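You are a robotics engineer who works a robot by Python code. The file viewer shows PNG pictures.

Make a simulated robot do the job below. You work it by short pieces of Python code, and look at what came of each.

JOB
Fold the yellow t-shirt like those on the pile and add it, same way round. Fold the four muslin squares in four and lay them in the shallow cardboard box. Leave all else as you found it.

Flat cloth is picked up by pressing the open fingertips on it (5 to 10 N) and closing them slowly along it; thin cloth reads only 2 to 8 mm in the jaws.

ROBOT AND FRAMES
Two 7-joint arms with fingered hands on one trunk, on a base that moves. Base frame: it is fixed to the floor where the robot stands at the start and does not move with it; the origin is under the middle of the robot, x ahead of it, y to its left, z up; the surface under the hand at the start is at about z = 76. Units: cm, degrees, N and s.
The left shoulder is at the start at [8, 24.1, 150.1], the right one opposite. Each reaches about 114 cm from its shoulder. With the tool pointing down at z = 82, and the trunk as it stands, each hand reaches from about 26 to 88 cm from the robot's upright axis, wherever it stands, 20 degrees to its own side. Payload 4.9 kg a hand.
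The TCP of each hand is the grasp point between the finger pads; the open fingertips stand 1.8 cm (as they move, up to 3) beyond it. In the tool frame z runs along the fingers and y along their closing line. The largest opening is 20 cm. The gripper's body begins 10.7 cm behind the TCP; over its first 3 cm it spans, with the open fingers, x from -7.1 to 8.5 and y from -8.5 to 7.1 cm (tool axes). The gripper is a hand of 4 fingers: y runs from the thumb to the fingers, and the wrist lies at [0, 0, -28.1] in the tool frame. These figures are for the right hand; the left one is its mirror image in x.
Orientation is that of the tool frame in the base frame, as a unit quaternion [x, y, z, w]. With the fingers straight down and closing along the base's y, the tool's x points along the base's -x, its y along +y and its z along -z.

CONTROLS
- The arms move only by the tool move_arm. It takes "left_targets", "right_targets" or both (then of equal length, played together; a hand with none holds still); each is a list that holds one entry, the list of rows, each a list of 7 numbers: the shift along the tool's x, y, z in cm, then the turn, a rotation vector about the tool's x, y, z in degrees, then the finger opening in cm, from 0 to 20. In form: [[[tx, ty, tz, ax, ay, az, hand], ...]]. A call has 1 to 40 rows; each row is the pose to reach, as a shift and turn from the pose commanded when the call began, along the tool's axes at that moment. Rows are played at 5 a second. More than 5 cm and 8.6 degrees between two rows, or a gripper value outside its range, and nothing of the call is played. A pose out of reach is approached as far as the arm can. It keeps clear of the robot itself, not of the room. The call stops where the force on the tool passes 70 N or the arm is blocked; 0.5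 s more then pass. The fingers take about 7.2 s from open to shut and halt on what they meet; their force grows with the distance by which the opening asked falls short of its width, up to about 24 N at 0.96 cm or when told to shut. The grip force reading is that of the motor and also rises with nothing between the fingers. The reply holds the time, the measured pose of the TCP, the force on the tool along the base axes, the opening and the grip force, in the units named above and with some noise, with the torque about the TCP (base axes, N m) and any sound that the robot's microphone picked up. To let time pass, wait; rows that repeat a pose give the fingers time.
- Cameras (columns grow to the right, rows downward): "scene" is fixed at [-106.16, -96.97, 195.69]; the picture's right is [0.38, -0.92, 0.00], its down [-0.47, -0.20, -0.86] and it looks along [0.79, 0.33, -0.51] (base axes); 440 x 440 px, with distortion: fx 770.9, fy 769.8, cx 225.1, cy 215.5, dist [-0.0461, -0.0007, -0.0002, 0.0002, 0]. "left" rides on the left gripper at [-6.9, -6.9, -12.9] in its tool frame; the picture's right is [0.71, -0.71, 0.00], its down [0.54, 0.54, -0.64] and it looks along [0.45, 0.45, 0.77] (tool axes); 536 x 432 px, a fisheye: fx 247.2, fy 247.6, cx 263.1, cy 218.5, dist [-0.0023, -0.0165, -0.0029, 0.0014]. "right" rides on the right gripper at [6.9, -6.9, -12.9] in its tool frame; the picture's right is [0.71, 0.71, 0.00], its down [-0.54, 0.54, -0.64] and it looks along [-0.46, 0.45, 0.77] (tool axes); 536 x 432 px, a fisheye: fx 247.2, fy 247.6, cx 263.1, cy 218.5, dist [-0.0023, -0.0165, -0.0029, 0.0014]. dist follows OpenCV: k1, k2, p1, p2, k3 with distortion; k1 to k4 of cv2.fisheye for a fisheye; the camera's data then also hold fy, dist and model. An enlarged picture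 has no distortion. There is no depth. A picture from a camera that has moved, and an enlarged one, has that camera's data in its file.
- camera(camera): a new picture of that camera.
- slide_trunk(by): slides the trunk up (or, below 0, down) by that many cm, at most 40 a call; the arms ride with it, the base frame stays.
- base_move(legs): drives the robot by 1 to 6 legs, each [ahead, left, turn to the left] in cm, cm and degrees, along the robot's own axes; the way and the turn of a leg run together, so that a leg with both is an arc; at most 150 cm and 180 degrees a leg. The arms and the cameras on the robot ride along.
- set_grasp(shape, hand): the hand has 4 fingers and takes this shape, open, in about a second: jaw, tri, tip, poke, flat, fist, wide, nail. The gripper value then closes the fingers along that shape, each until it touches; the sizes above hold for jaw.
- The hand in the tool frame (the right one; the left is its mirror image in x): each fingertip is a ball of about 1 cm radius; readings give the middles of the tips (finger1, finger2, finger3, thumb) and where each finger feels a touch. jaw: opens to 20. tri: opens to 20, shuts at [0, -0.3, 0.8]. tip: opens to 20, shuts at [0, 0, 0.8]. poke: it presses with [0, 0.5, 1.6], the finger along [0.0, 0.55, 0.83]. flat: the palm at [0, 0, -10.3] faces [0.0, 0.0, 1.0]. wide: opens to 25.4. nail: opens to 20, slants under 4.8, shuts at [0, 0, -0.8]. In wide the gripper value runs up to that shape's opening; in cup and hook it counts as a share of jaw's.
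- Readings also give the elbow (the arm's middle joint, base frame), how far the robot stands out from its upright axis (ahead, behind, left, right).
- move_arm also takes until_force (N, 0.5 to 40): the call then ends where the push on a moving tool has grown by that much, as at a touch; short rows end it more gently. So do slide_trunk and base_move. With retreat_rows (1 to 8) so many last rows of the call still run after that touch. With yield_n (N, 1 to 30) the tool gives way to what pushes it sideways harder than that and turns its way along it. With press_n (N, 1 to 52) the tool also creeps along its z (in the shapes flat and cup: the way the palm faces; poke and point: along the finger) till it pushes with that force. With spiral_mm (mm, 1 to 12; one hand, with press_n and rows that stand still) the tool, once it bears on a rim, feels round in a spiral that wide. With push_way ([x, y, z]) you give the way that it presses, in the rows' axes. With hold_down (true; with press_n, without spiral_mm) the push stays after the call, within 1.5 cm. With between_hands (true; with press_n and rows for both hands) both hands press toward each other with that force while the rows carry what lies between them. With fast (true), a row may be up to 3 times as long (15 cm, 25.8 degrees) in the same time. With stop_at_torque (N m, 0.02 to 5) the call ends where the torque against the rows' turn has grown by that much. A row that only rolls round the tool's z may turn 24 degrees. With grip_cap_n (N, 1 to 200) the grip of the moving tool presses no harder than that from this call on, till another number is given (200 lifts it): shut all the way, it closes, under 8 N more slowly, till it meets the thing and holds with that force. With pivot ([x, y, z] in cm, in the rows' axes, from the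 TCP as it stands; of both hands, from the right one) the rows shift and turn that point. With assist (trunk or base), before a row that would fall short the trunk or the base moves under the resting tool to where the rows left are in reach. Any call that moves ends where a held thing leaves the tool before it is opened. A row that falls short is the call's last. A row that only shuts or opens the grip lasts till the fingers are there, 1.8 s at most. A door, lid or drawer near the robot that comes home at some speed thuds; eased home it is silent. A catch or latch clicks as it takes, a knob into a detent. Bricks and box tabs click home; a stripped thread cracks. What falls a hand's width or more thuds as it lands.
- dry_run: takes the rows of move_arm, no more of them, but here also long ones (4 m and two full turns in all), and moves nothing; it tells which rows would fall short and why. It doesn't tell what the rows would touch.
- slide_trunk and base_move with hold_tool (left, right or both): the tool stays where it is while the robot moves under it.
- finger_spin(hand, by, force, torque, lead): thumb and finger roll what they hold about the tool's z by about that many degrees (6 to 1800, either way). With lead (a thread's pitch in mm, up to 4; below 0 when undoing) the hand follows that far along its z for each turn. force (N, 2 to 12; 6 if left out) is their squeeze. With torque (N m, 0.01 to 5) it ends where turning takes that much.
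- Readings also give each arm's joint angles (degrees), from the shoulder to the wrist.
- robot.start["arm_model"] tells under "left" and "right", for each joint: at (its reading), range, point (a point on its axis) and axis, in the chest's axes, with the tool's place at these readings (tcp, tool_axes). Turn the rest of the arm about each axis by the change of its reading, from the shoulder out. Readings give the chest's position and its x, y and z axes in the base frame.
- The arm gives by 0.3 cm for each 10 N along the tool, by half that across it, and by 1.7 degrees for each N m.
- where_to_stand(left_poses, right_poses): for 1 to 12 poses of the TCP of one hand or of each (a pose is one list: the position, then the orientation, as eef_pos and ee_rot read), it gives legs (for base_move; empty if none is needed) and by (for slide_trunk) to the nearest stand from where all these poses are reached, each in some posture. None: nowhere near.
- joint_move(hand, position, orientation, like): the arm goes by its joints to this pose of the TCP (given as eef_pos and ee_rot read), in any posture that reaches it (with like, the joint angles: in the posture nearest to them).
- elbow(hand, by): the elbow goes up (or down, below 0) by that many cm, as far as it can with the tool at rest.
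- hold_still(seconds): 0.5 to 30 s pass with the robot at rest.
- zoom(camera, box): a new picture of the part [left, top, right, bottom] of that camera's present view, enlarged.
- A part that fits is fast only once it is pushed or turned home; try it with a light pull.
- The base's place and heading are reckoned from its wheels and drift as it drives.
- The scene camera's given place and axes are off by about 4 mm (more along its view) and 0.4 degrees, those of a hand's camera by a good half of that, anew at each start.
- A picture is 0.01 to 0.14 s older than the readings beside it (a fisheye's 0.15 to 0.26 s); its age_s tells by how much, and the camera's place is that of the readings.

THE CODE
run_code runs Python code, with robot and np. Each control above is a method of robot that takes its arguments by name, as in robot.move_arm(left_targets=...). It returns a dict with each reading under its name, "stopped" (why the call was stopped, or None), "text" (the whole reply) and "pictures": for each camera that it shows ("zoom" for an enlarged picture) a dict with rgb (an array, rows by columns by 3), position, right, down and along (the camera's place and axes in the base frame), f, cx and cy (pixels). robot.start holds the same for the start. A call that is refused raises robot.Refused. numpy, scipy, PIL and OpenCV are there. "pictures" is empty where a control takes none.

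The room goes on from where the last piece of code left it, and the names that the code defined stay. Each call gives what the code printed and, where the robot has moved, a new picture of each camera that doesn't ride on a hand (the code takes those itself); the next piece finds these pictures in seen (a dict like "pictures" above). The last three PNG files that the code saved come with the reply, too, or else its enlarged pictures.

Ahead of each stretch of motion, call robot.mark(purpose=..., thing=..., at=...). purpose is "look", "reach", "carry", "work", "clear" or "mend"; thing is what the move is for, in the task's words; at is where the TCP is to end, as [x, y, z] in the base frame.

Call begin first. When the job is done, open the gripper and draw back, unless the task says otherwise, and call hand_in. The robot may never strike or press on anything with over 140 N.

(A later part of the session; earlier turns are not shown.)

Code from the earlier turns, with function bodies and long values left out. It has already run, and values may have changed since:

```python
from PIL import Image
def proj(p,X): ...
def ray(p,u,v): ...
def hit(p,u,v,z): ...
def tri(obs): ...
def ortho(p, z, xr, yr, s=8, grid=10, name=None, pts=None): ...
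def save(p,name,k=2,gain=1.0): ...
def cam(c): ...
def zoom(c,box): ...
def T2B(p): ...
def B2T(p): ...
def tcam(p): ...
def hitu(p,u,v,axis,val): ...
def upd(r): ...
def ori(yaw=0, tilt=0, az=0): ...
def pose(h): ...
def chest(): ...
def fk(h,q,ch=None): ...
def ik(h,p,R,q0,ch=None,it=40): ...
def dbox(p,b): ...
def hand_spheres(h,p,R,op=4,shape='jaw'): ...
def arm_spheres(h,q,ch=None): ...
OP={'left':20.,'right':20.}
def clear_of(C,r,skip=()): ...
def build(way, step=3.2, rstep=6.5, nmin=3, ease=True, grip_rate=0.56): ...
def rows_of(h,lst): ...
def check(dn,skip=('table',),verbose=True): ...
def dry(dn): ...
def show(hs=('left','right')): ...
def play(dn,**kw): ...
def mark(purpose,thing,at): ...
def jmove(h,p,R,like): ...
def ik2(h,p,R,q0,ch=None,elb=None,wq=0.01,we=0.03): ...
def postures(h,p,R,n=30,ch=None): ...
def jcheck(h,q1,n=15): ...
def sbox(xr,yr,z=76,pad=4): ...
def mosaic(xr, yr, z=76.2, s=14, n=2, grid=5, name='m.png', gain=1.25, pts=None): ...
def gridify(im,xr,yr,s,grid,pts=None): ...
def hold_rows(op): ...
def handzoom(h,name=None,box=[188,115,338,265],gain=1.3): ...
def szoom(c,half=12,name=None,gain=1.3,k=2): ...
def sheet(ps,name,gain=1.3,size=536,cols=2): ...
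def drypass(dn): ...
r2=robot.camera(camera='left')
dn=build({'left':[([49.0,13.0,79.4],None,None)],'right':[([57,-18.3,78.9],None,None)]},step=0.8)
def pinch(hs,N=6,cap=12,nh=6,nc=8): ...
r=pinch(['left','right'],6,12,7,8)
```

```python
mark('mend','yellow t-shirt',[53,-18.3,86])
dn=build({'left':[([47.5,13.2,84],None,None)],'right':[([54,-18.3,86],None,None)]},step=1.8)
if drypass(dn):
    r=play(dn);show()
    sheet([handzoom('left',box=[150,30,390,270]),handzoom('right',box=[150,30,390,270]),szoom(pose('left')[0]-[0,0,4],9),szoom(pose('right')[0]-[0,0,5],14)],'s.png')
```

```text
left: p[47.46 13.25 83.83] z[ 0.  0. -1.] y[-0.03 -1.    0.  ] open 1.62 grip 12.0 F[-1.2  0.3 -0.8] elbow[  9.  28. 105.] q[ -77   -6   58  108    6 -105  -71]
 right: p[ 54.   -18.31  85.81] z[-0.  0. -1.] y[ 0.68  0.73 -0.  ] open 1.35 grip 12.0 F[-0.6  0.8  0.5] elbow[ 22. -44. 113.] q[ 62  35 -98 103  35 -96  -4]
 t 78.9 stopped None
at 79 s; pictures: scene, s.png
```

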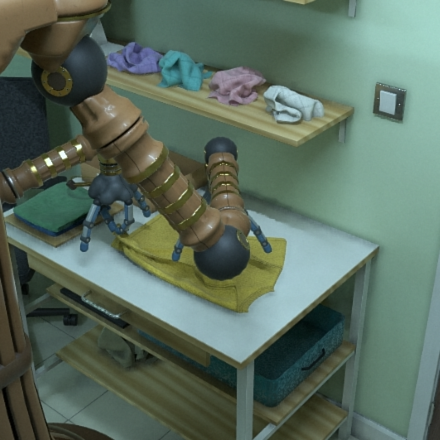

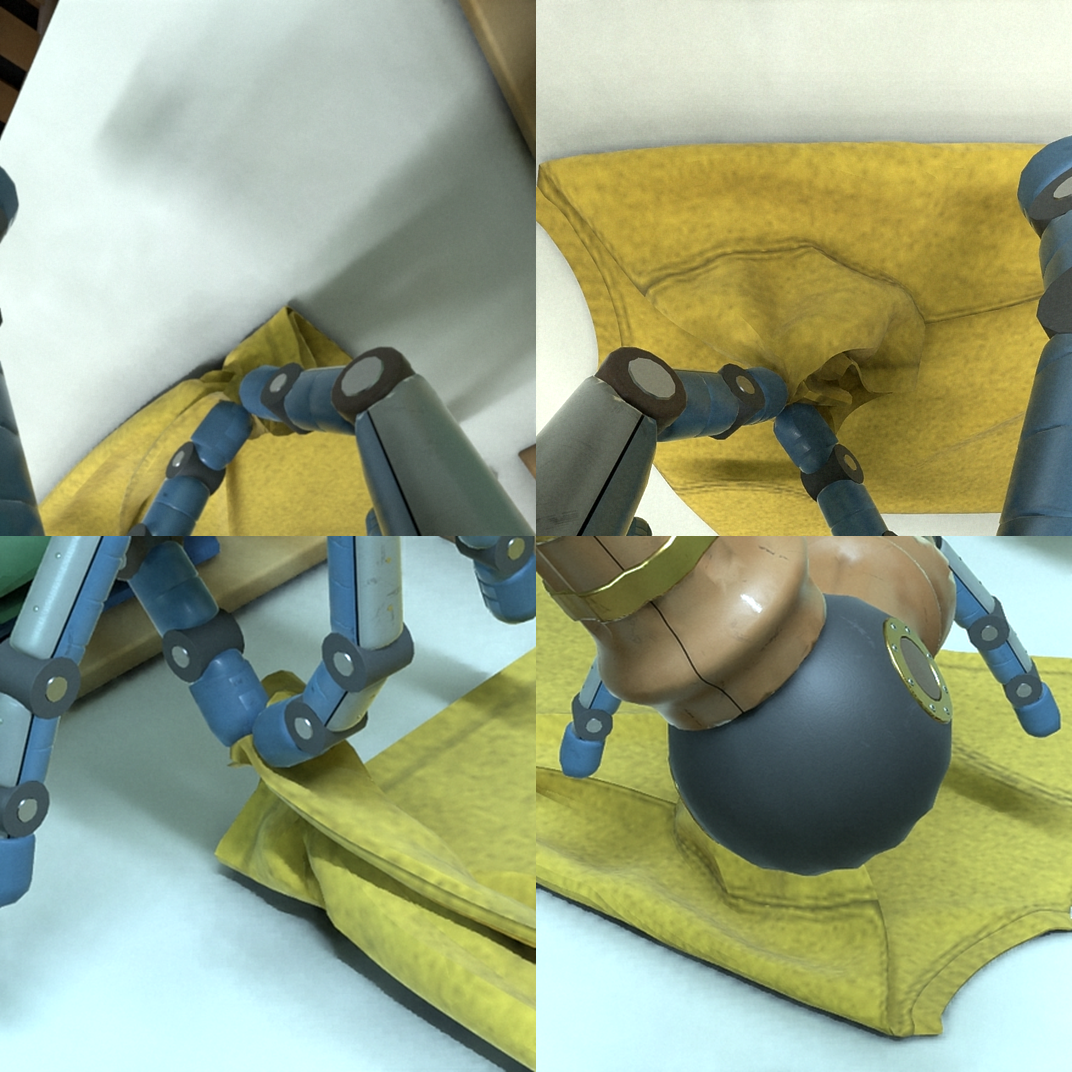

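```python
mark('mend','yellow t-shirt',[37,-22,86.5])
dn=build({'left':[([44,13.6,87.3],None,None),([37,13.6,80.8],None,None)],'right':[([44,-21,93.3],None,None),([37,-22,86.5],None,None)]},step=2.2)
check(dn)
if drypass(dn):
    r=play(dn);show()
    sheet([handzoom('left',box=[130,30,400,300]),handzoom('right',box=[130,30,400,300]),szoom([42,8,77],12),szoom([45,-15,78],25)],'s.png')
    Lp,Rp=tcam(cam('left')),tcam(cam('right'))
    a=ortho(Lp,76.6,(30,88),(-42,22),8,5);b=ortho(Rp,76.6,(30,88),(-42,22),8,5)
    Image.fromarray(np.hstack([a,b])).save('o.png')
```

```text
check left hand (9.1, 'boxR', 0) arm (17.9, 'shelf', 0) ikerr 0 q [-75. -23.  39. 116.  14. -97. -52.]
 check right hand (11.8, 'shelf', 0) arm (12.0, 'shelf', 0) ikerr 0 q [  92.   42. -130.  125.   31.  -94.    2.]
 rows 13 hand-hand (15.9, 0)
 left: p[37.06 13.61 80.77] z[ 0.  0. -1.] y[-0.03 -1.   -0.  ] open 1.62 grip 12.2 F[-0.5  0.1  1.1] elbow[  4.  39. 108.] q[-74 -24  38 116  14 -97 -52]
 right: p[ 36.97 -22.08  86.53] z[-0.  0. -1.] y[ 0.68  0.73 -0.  ] open 1.35 grip 12.3 F[-0.4  0.6  1. ] elbow[ 10. -54. 117.] q[  88   45 -130  125   33  -92    6]
 t 81.9 stopped None
at 82 s; pictures: scene, s.png, o.png
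```

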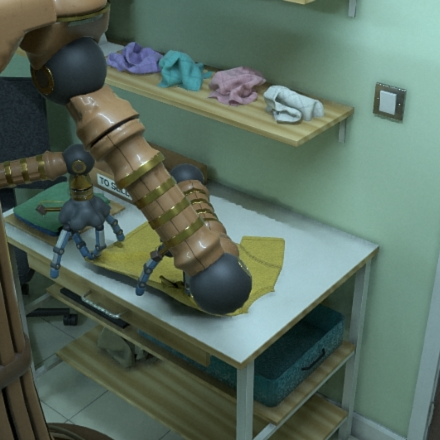

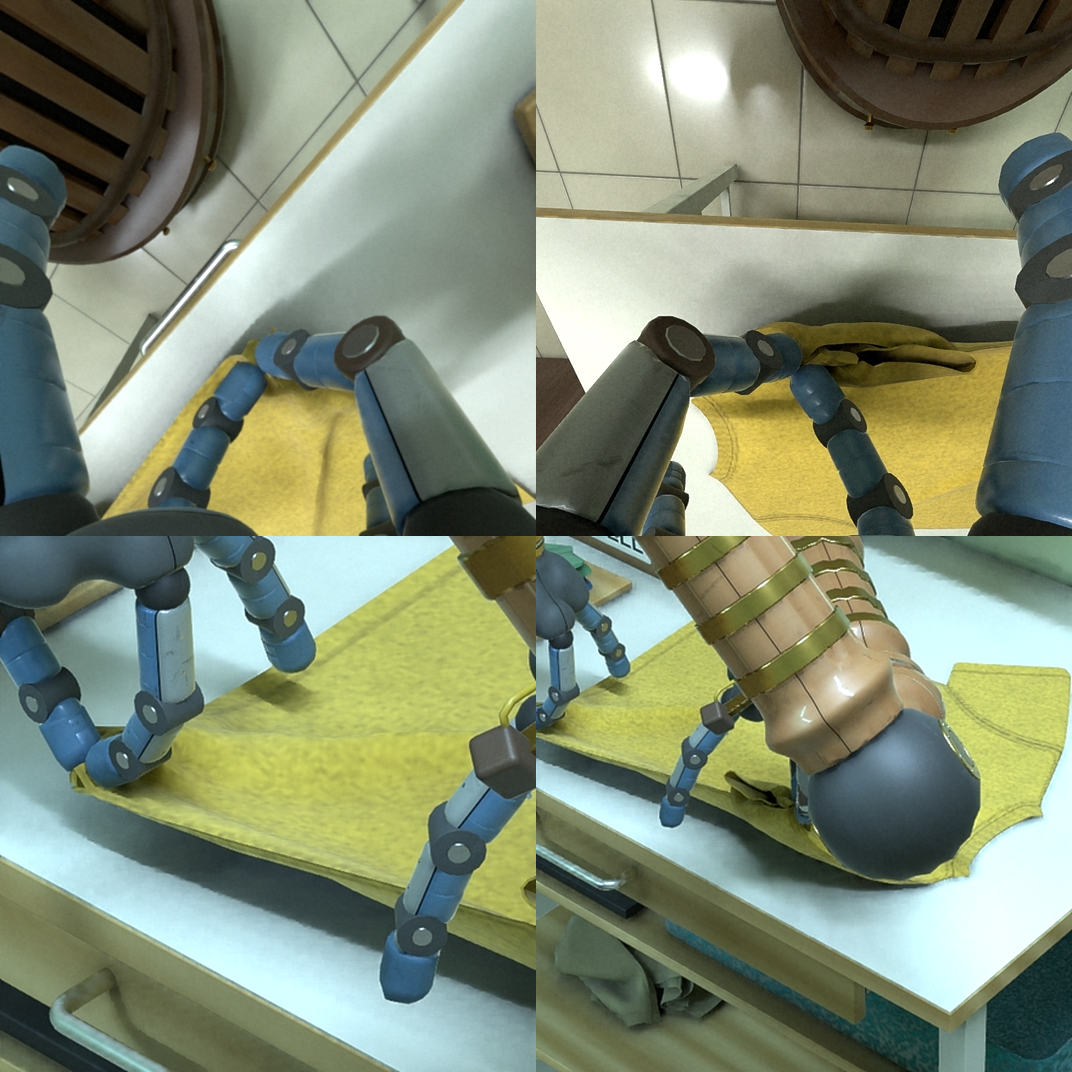

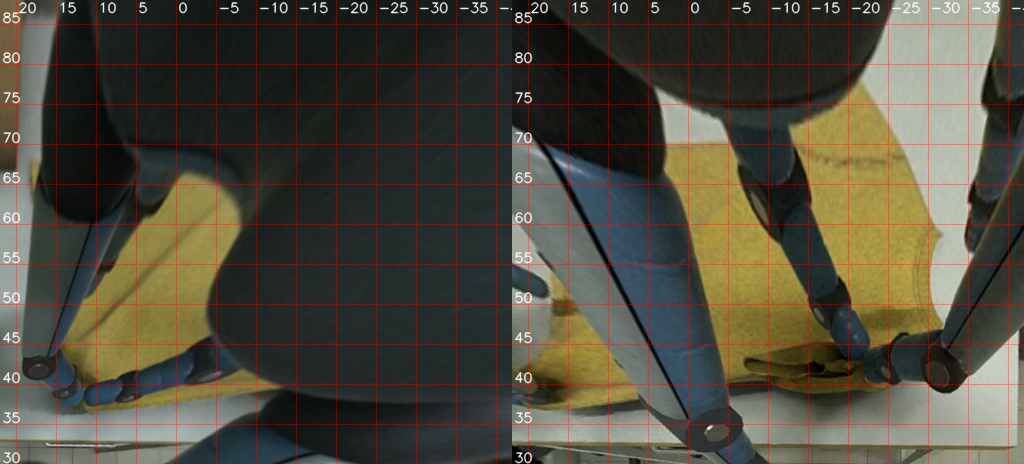

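```python
mark('work','yellow t-shirt',[55,-20.7,80.3])
dn=build({'left':[([42,14.4,84.7],None,None),([46.8,14.6,80.8],None,None)],'right':[([43,-21.6,91],None,None),([55,-20.7,80.3],None,None)]},step=2.0)
check(dn)
if drypass(dn):
    r=play(dn);show()
    sheet([handzoom('left',box=[130,30,400,300]),handzoom('right',box=[130,30,400,300]),szoom([45,10,77],10),szoom([50,-12,78],27)],'s.png')
    Lp,Rp=tcam(cam('left')),tcam(cam('right'))
    a=ortho(Lp,76.6,(30,88),(-42,22),8,5);b=ortho(Rp,76.6,(30,88),(-42,22),8,5)
    Image.fromarray(np.hstack([a,b])).save('o.png')
    raw=mosaic((32,88),(-42,22),76.6,15,2)
```

```text
check left hand (8.1, 'boxR', 13) arm (19.0, 'shelf', 11) ikerr 0 q [ -78.   -9.   57.  105.    7. -100.  -70.]
 check right hand (10.9, 'shelf', 13) arm (11.1, 'shelf', 13) ikerr 0 q [  62.   38. -102.   94.   38.  -86.   -7.]
 rows 14 hand-hand (19.2, 13)
 left: p[46.79 14.61 80.8 ] z[ 0.  0. -1.] y[-0.03 -1.    0.  ] open 1.62 grip 12.1 F[-1.6  1.2  0.8] elbow[  8.  30. 106.] q[ -77  -10   56  106    8 -100  -69]
 right: p[ 55.04 -20.63  80.26] z[-0. -0. -1.] y[ 0.68  0.73 -0.  ] open 1.35 grip 12.4 F[-1.2 -1.4  0.9] elbow[ 22. -45. 114.] q[  62   38 -102   95   37  -87   -6]
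 t 85.6 stopped None
at 86 s; pictures: scene, s.png, o.png, m.png
```

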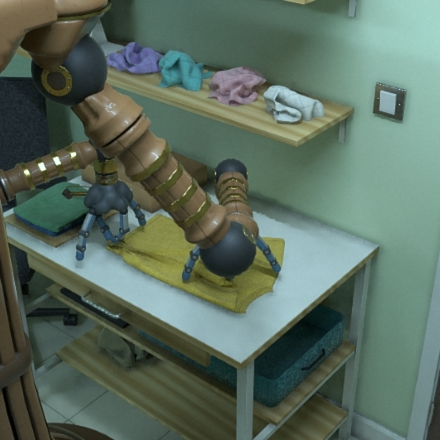

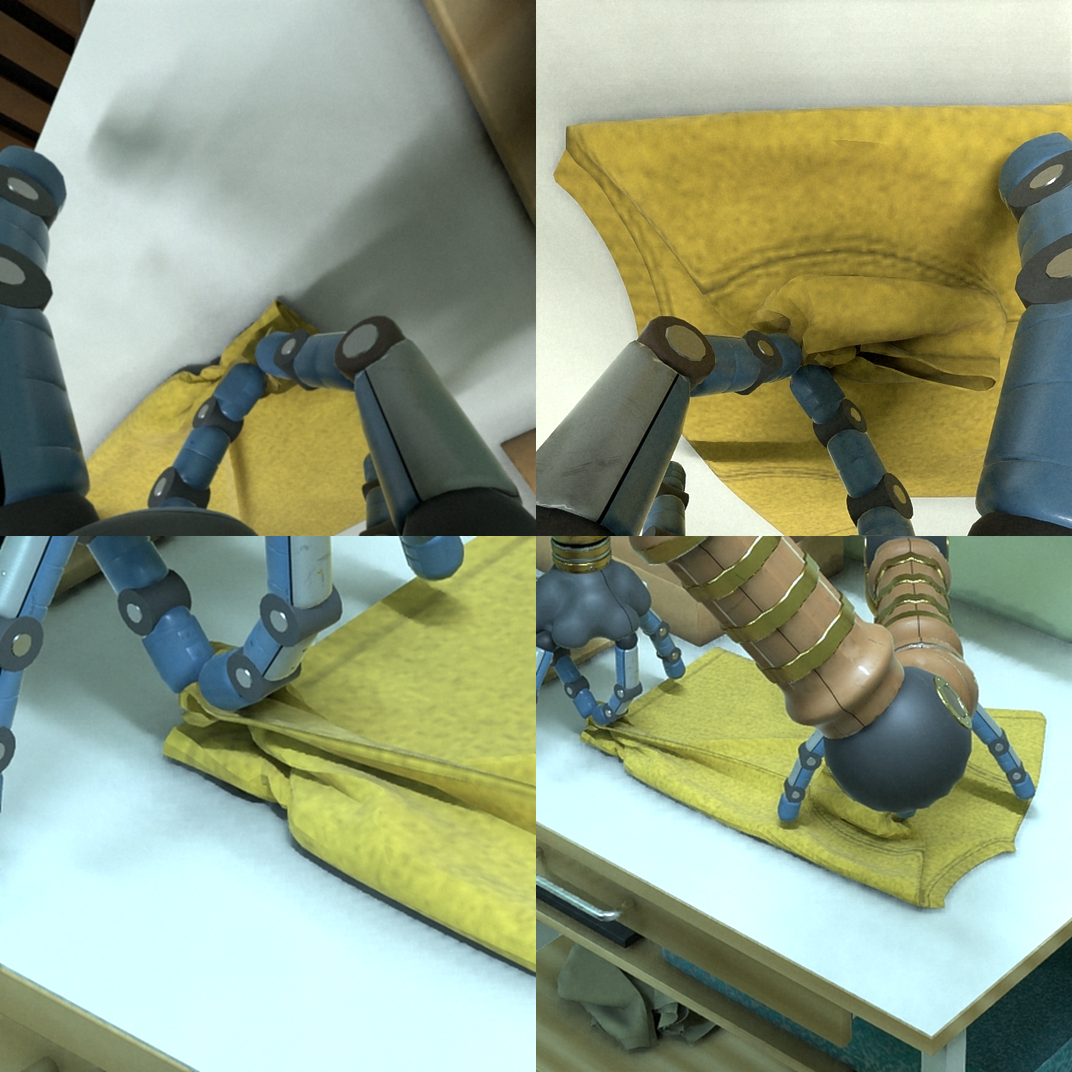

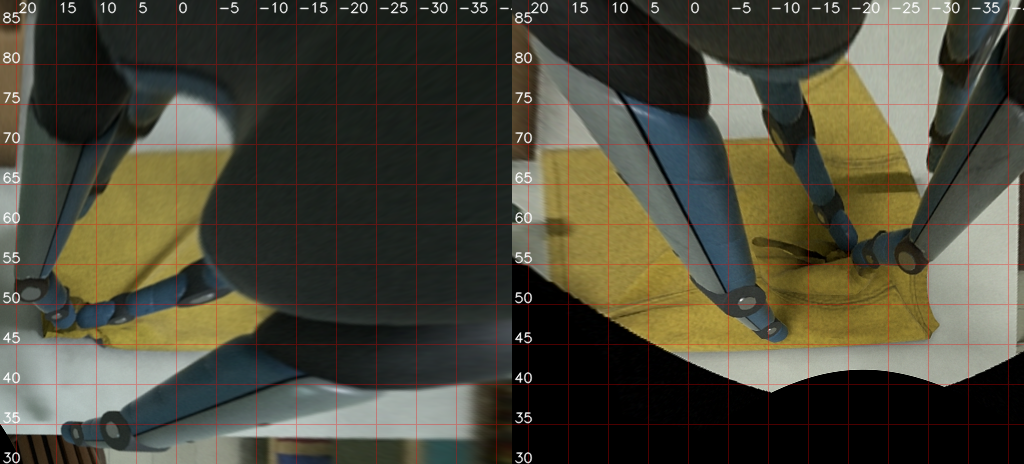

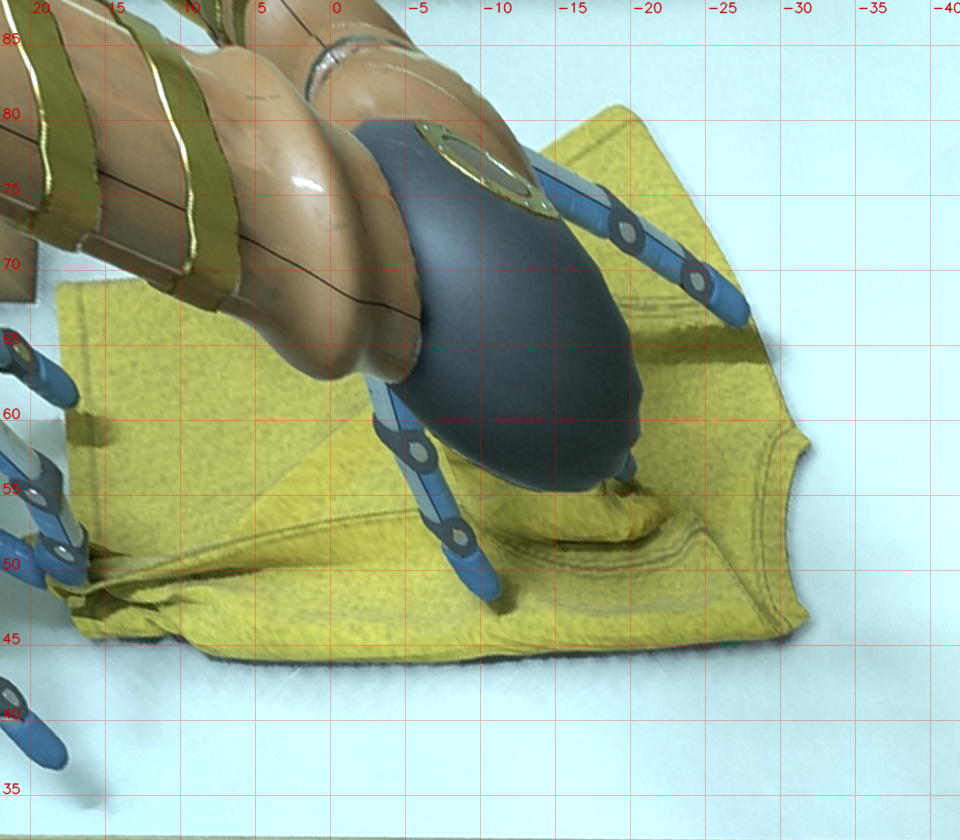

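```python
szoom([47,13,78],6.5,'z.png',1.3)
handzoom('left','l.png',[215,135,325,245],1.5)
Rp=tcam(cam('right'));zr2=tcam(zoom('right',[430,130,530,260]));save(zr2,'r.png',1.5,1.2)
```

```text
at 86 s; pictures: z.png, l.png, r.png
```

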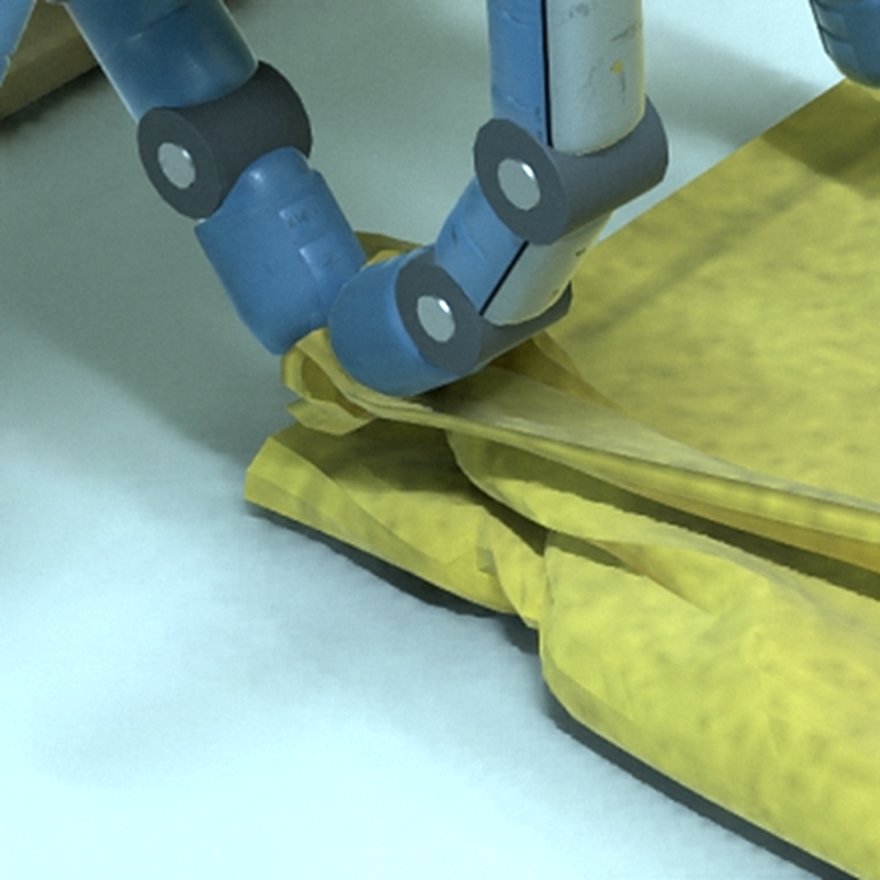

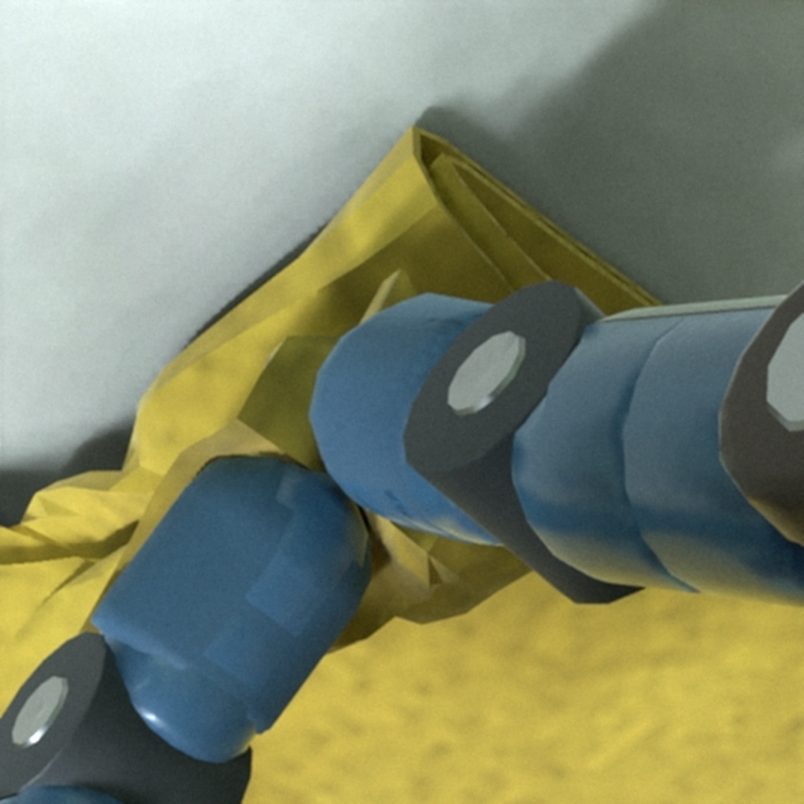

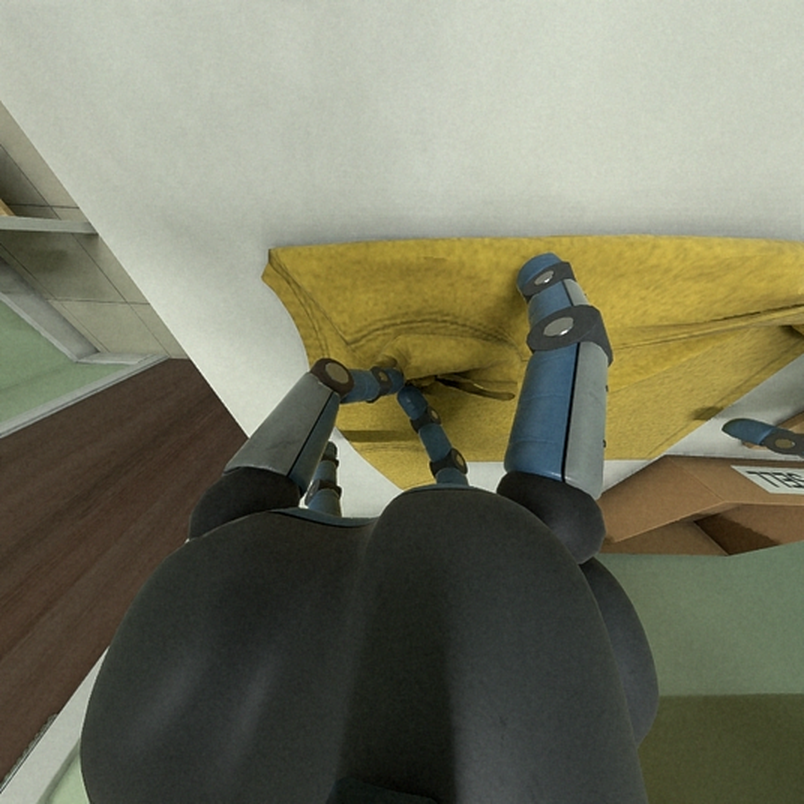

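```python
mark('mend','yellow t-shirt',[35.5,14,78.3])
dn=build({'left':[([42,14.4,84],None,None),([37,14,80],None,None),([35.8,13.8,78.3],None,None)],'right':[([43,-21.6,88],None,None),([34,-22,84],None,None),([31.5,-22.2,81.5],None,None)]},step=2.2)
check(dn)
if drypass(dn):
    r=play(dn);show()
    sheet([handzoom('left',box=[160,70,370,280]),handzoom('right',box=[130,30,400,300]),szoom([38,11,77],9),szoom([45,-10,78],28)],'s.png')
    Lp,Rp=tcam(cam('left')),tcam(cam('right'))
    a=ortho(Lp,76.4,(28,88),(-42,22),8,5);b=ortho(Rp,76.4,(28,88),(-42,22),8,5)
    Image.fromarray(np.hstack([a,b])).save('o.png')
```

```text
check left hand (8.3, 'boxR', 0) arm (19.1, 'shelf', 0) ikerr 0 q [-74. -25.  36. 114.  14. -93. -51.]
 check right hand (11.3, 'shelf', 0) arm (11.5, 'shelf', 0) ikerr 0 q [  95.   47. -141.  123.   27.  -85.    7.]
 rows 15 hand-hand (19.2, 0)
 left: p[35.86 13.81 78.32] z[ 0.  0. -1.] y[-0.03 -1.    0.  ] open 1.62 grip 11.7 F[-1.   1.7  0.3] elbow[  4.  41. 108.] q[-74 -26  36 114  15 -93 -50]
 right: p[ 31.49 -22.25  81.47] z[-0.  0. -1.] y[ 0.68  0.73 -0.  ] open 1.35 grip 12.1 F[ 1.8 -0.7  0.9] elbow[ 10. -56. 119.] q[  88   51 -141  124   29  -81   14]
 t 89.3 stopped None
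at 89 s; pictures: scene, s.png, o.png
```

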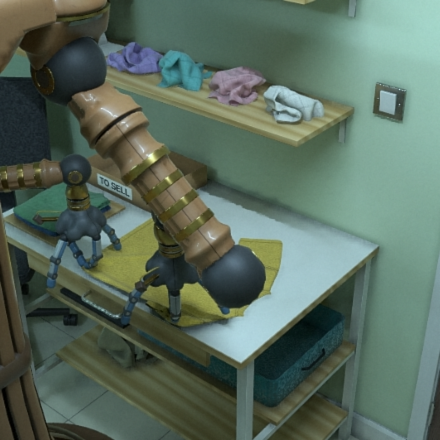

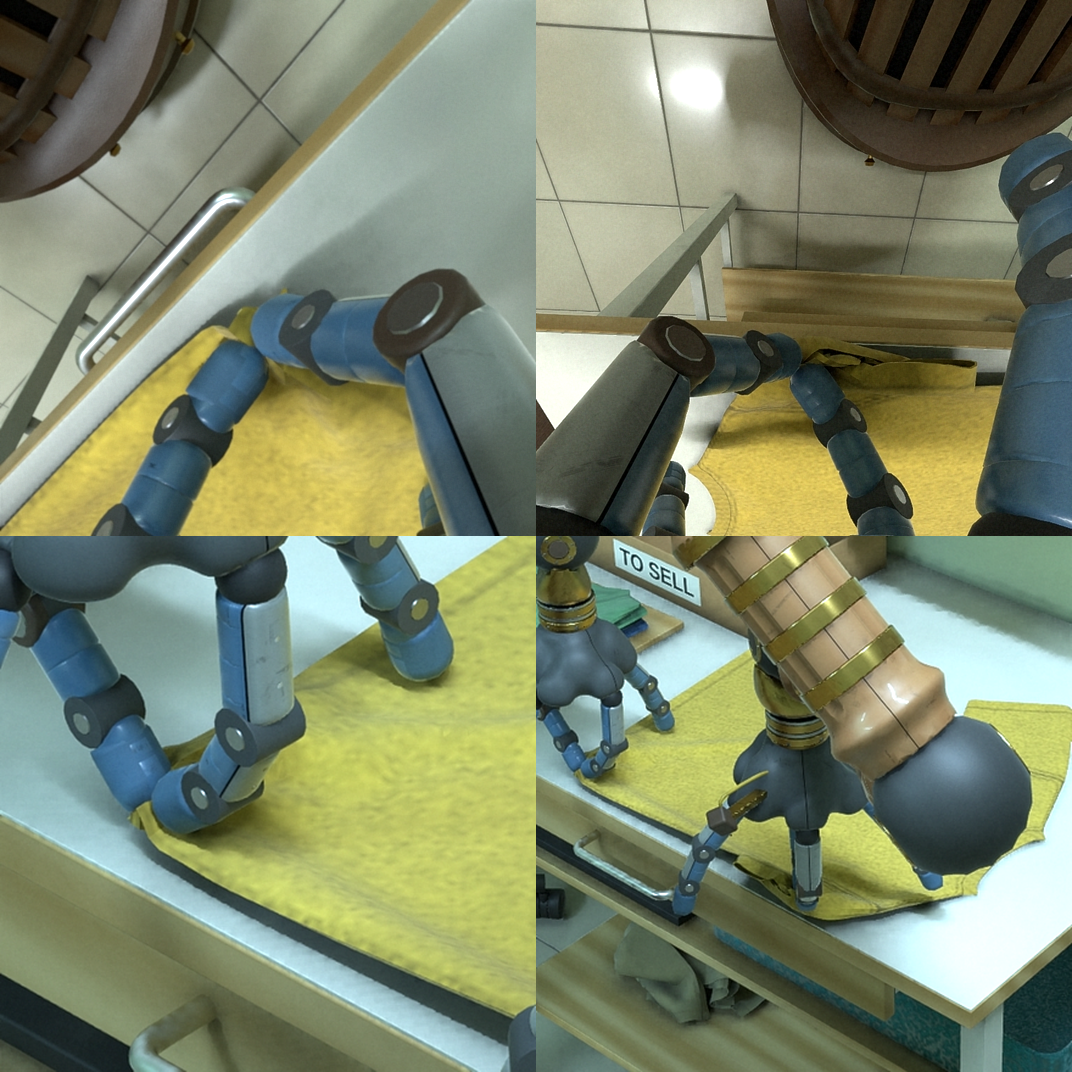

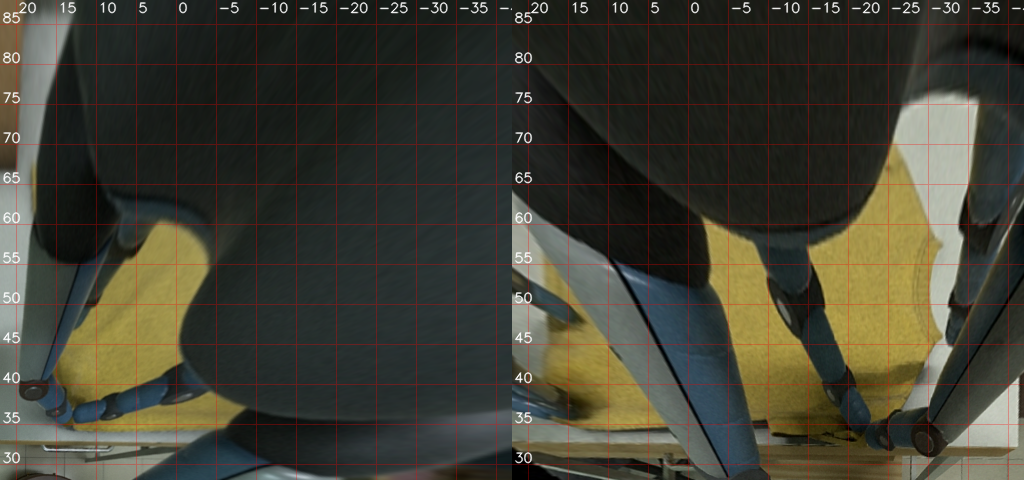

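```python
dn=build({'left':[([35.8,13.8,78.05],None,1.6),([35.8,13.8,78.1],None,3.6),([35.8,13.8,80],None,3.6),([35.5,14.2,80.5],ori(-135),3.0)]},step=1.2,grip_rate=0.45)
check(dn)
if drypass(dn):
    r=play(dn);show();print(r['left_fingertips'])
    zl_=handzoom('left',box=[160,70,370,280]);zs_=szoom([38,11,77],9)
    sheet([zl_,zs_],'s.png',1.3,640)
    a=ortho(zl_,76.4,(30,46),(5,21),32,2);b=ortho(zs_,76.4,(30,46),(5,21),32,2)
    Image.fromarray(np.hstack([a,b])).save('o.png')
```

```text
check left hand (4.7, 'pile', 18) arm (25.0, 'pile', 2) ikerr 0 q [-61. -22.  29. 117.  11. -97. -10.]
 rows 19 hand-hand (14.8, 18)
 left: p[35.43 14.24 80.46] z[-0.  0. -1.] y[ 0.7  -0.71 -0.  ] open 3.03 grip 0.0 F[-0.3 -0.1 -0.4] elbow[  1.  37. 107.] q[-60 -23  29 117  11 -97 -10]
 right: p[ 31.51 -22.27  81.48] z[-0.  0. -1.] y[ 0.68  0.73 -0.  ] open 1.35 grip 11.6 F[ 1.7 -0.8  0.8] elbow[ 10. -56. 119.] q[  88   51 -141  124   29  -82   14]
 t 94.3 stopped None
[[-14.66, 0.06, -1.32], [0.03, 2.51, 0.85], [14.51, 0.03, -1.26], [0.03, -2.46, 0.82]]
at 94 s; pictures: scene, s.png, o.png
```

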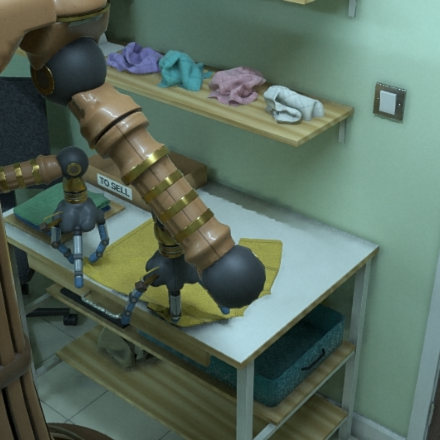

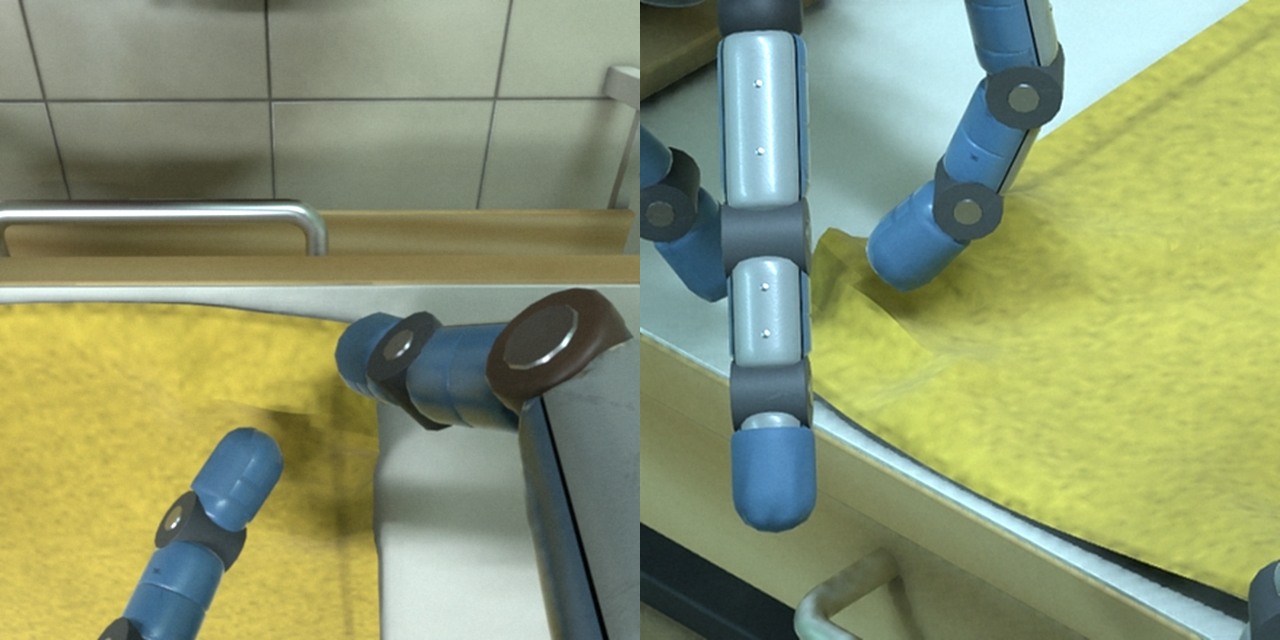

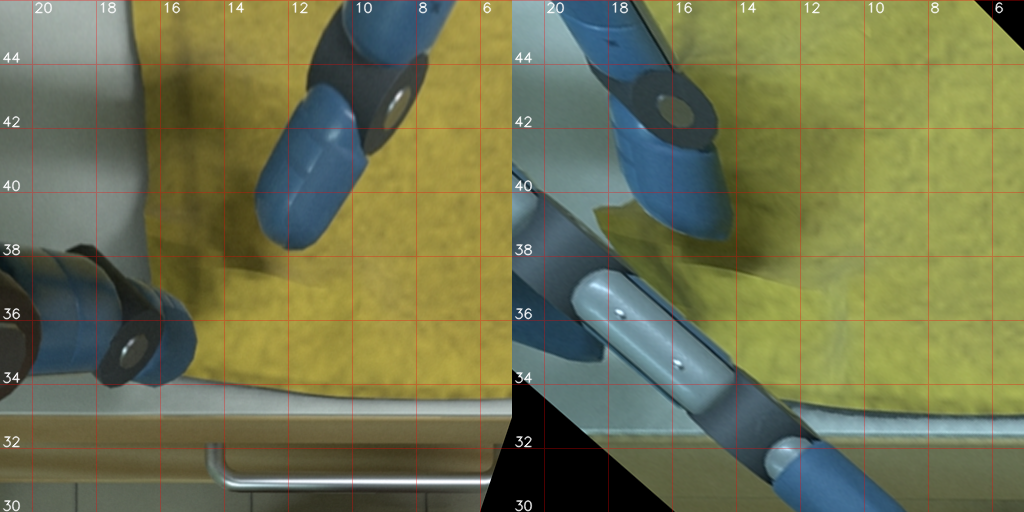

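```python
dn=build({'left':[([35.9,14.0,78.4],None,None)]},step=1.0)
r=play(dn)
r=pinch(['left'],6,12,5,8)
sheet([handzoom('left'),szoom(pose('left')[0],7)],'s.png',1.3,640)
```

```text
left: p[35.94 13.97 77.5 ] z[-0.  0. -1.] y[ 0.7  -0.71 -0.  ] open 2.01 grip 11.8 F[-2.6  0.1  7.4] elbow[  1.  37. 107.] q[-60 -22  28 113  10 -94 -11]
 t 100.0 stopped None
  left [[-11.5, -0.03, 0.67], [-0.01, 0.8, 0.16], [11.66, -0.04, 0.6], [-0.02, -0.97, 0.26]] [-1.91, 0.42, 4.29]
at 100 s; pictures: scene, s.png
```

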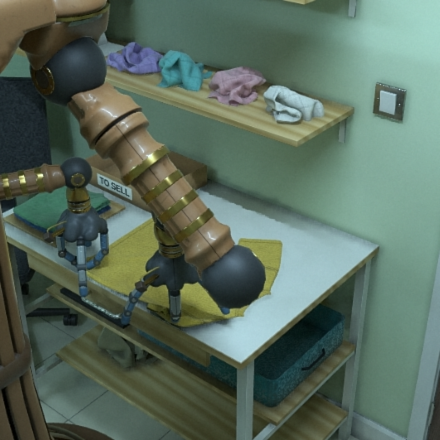

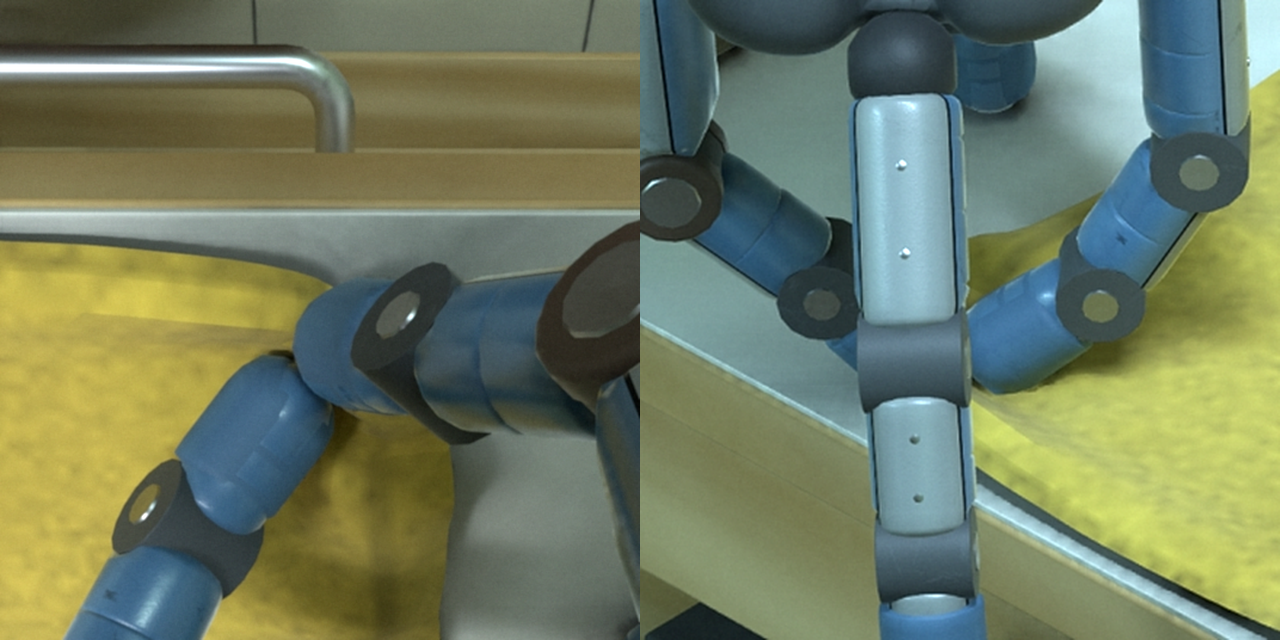

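```python
mark('work','yellow t-shirt',[53,-20.7,80.3])
dn=build({'left':[([36.3,14.0,79.8],ori(-130),None),([39.5,14.1,81.2],ori(-95,12,180),None)],'right':[([34.5,-22,83.5],None,None),([41,-21.5,84],None,None)]},step=2.0)
check(dn)
if drypass(dn):
    r=play(dn);show()
    sheet([handzoom('left',box=[160,70,370,280]),handzoom('right',box=[130,30,400,300]),szoom([40,11,78],9),szoom([45,-10,78],28)],'s.png')
```

```text
check left hand (1.3, 'pile', 8) arm (20.4, 'shelf', 9) ikerr 0 q [ -51.   -7.   33.  106.    8. -112.   16.]
 check right hand (24.1, 'shelf', 9) arm (24.3, 'shelf', 9) ikerr 0 q [  78.   47. -125.  117.   37.  -86.    8.]
 rows 10 hand-hand (11.2, 6)
 left: p[39.36 14.08 80.94] z[-0.2  -0.   -0.98] y[ 0.97 -0.11 -0.19] open 0.51 grip 0.1 F[-0.8 -0.3  0. ] elbow[  6.  28. 105.] q[ -50   -8   31  108    9 -110   15]
 right: p[ 40.77 -21.47  83.99] z[-0. -0. -1.] y[ 0.68  0.73 -0.  ] open 1.35 grip 12.1 F[-0.4 -0.   1.6] elbow[ 15. -54. 118.] q[  79   47 -126  118   37  -87    9]
 t 102.2 stopped stopped in row 10 (left hand): the held thing left the tool; the commanded pose is now the measured one
at 102 s; pictures: scene, s.png
```

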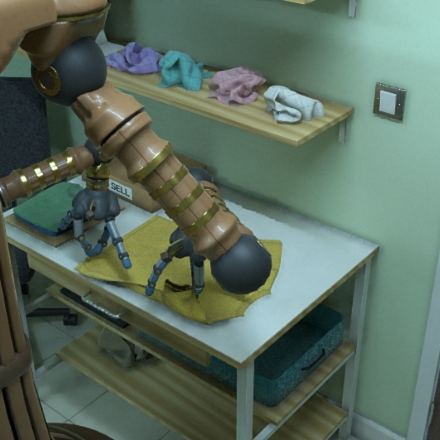

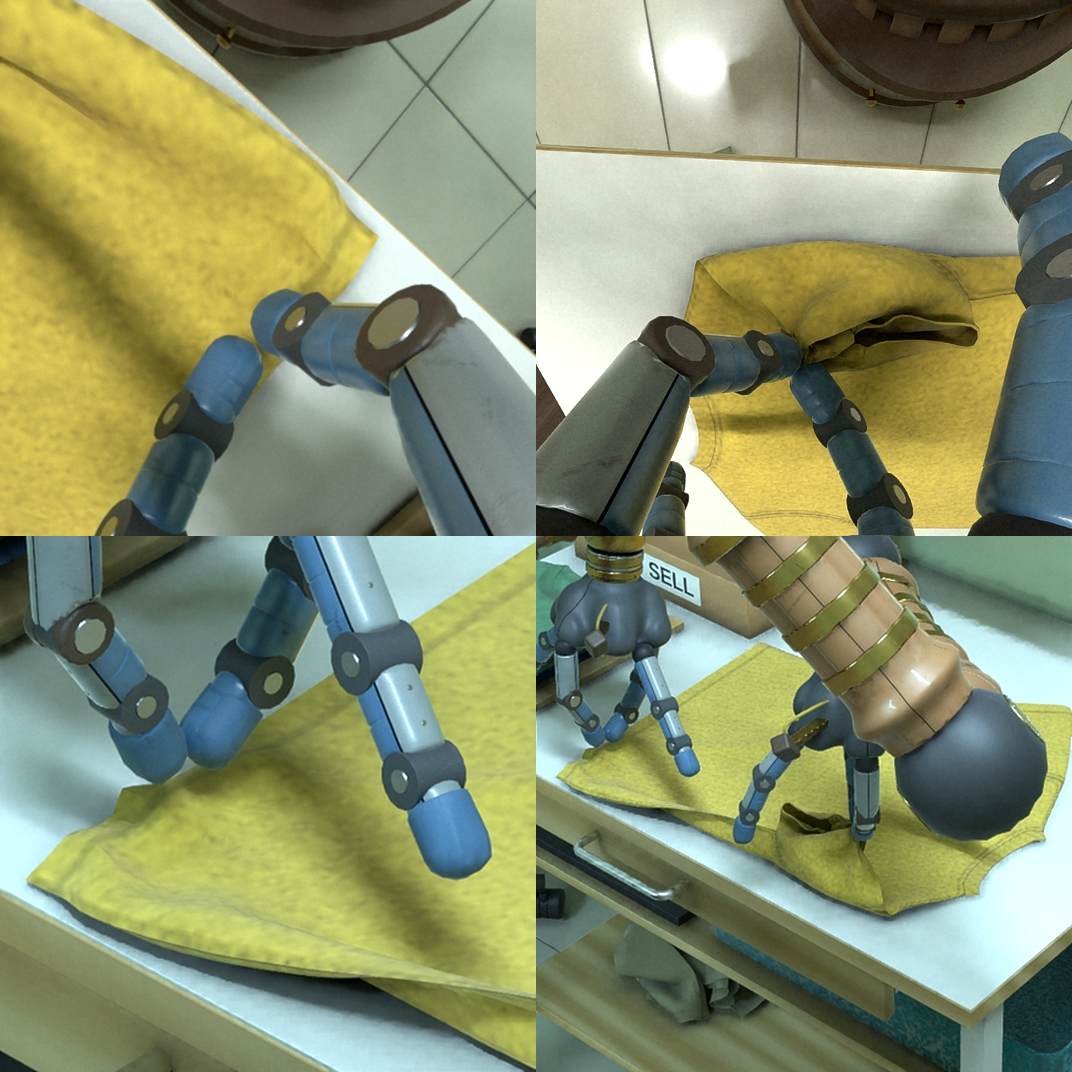

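```python
zl_=handzoom('left',box=[160,70,370,280]);zs_=szoom([40,11,78],9)
print('corner',tri([(zl_,377,236),(zs_,28*440/536,(880-536)*440/536)]))
a=ortho(zl_,76.4,(30,46),(5,21),32,2);b=ortho(zs_,76.4,(30,46),(5,21),32,2)
Image.fromarray(np.hstack([a,b])).save('o.png')
raw=mosaic((30,88),(-42,22),76.5,15,2)
```

```text
corner (array([34.12, 16.75, 75.65]), [0.17, 0.17])
at 102 s; pictures: o.png, m.png
```

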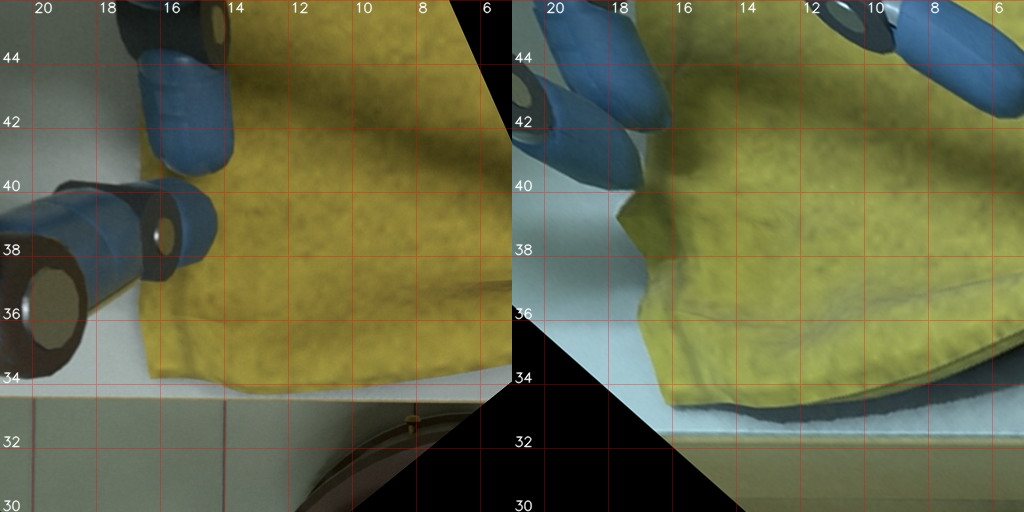

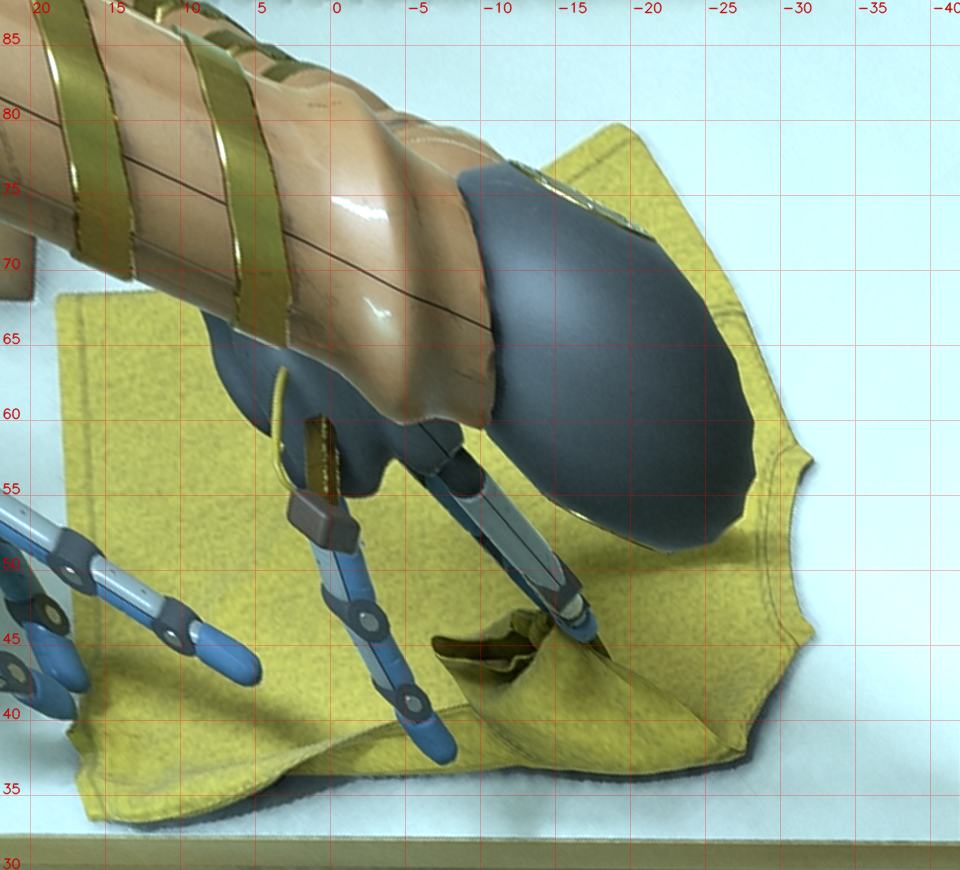

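```python
mark('mend','yellow t-shirt',[36.5,13.4,78])
OP['left']=0.5
dn=build({'left':[([37,13.6,80.3],ori(-130),3.8),([36.5,13.4,78.05],ori(-135),3.8)]},step=1.2)
if drypass(dn):
    r=play(dn);show(['left']);print(r['left_fingertips'])
    a=handzoom('left')
    r=pinch(['left'],9,200,5,9)
    sheet([a,handzoom('left')],'s.png',1.3,640)
```

```text
left: p[36.5  13.45 78.08] z[ 0.  0. -1.] y[ 0.7  -0.71  0.  ] open 3.93 grip 0.0 F[-1.6  0.8  1.8] elbow[  1.  36. 107.] q[-58 -20  27 113   9 -94 -12]
 t 105.1 stopped None
[[-14.41, -0.04, -1.09], [-0.03, 2.76, 0.78], [14.56, -0.01, -1.35], [0.06, -2.9, 0.8]]
 left: p[36.48 13.44 77.55] z[ 0.  0. -1.] y[ 0.7  -0.71 -0.  ] open 1.83 grip 23.9 F[-1.7  0.3  9.7] elbow[  1.  36. 107.] q[-58 -20  27 112   9 -94 -12]
 t 110.2 stopped None
  left [[-11.65, 0.06, 0.63], [0.0, 0.91, 0.2], [11.57, 0.03, 0.58], [0.01, -0.95, 0.33]] [-0.99, 0.96, 7.71]
at 110 s; pictures: scene, s.png
```

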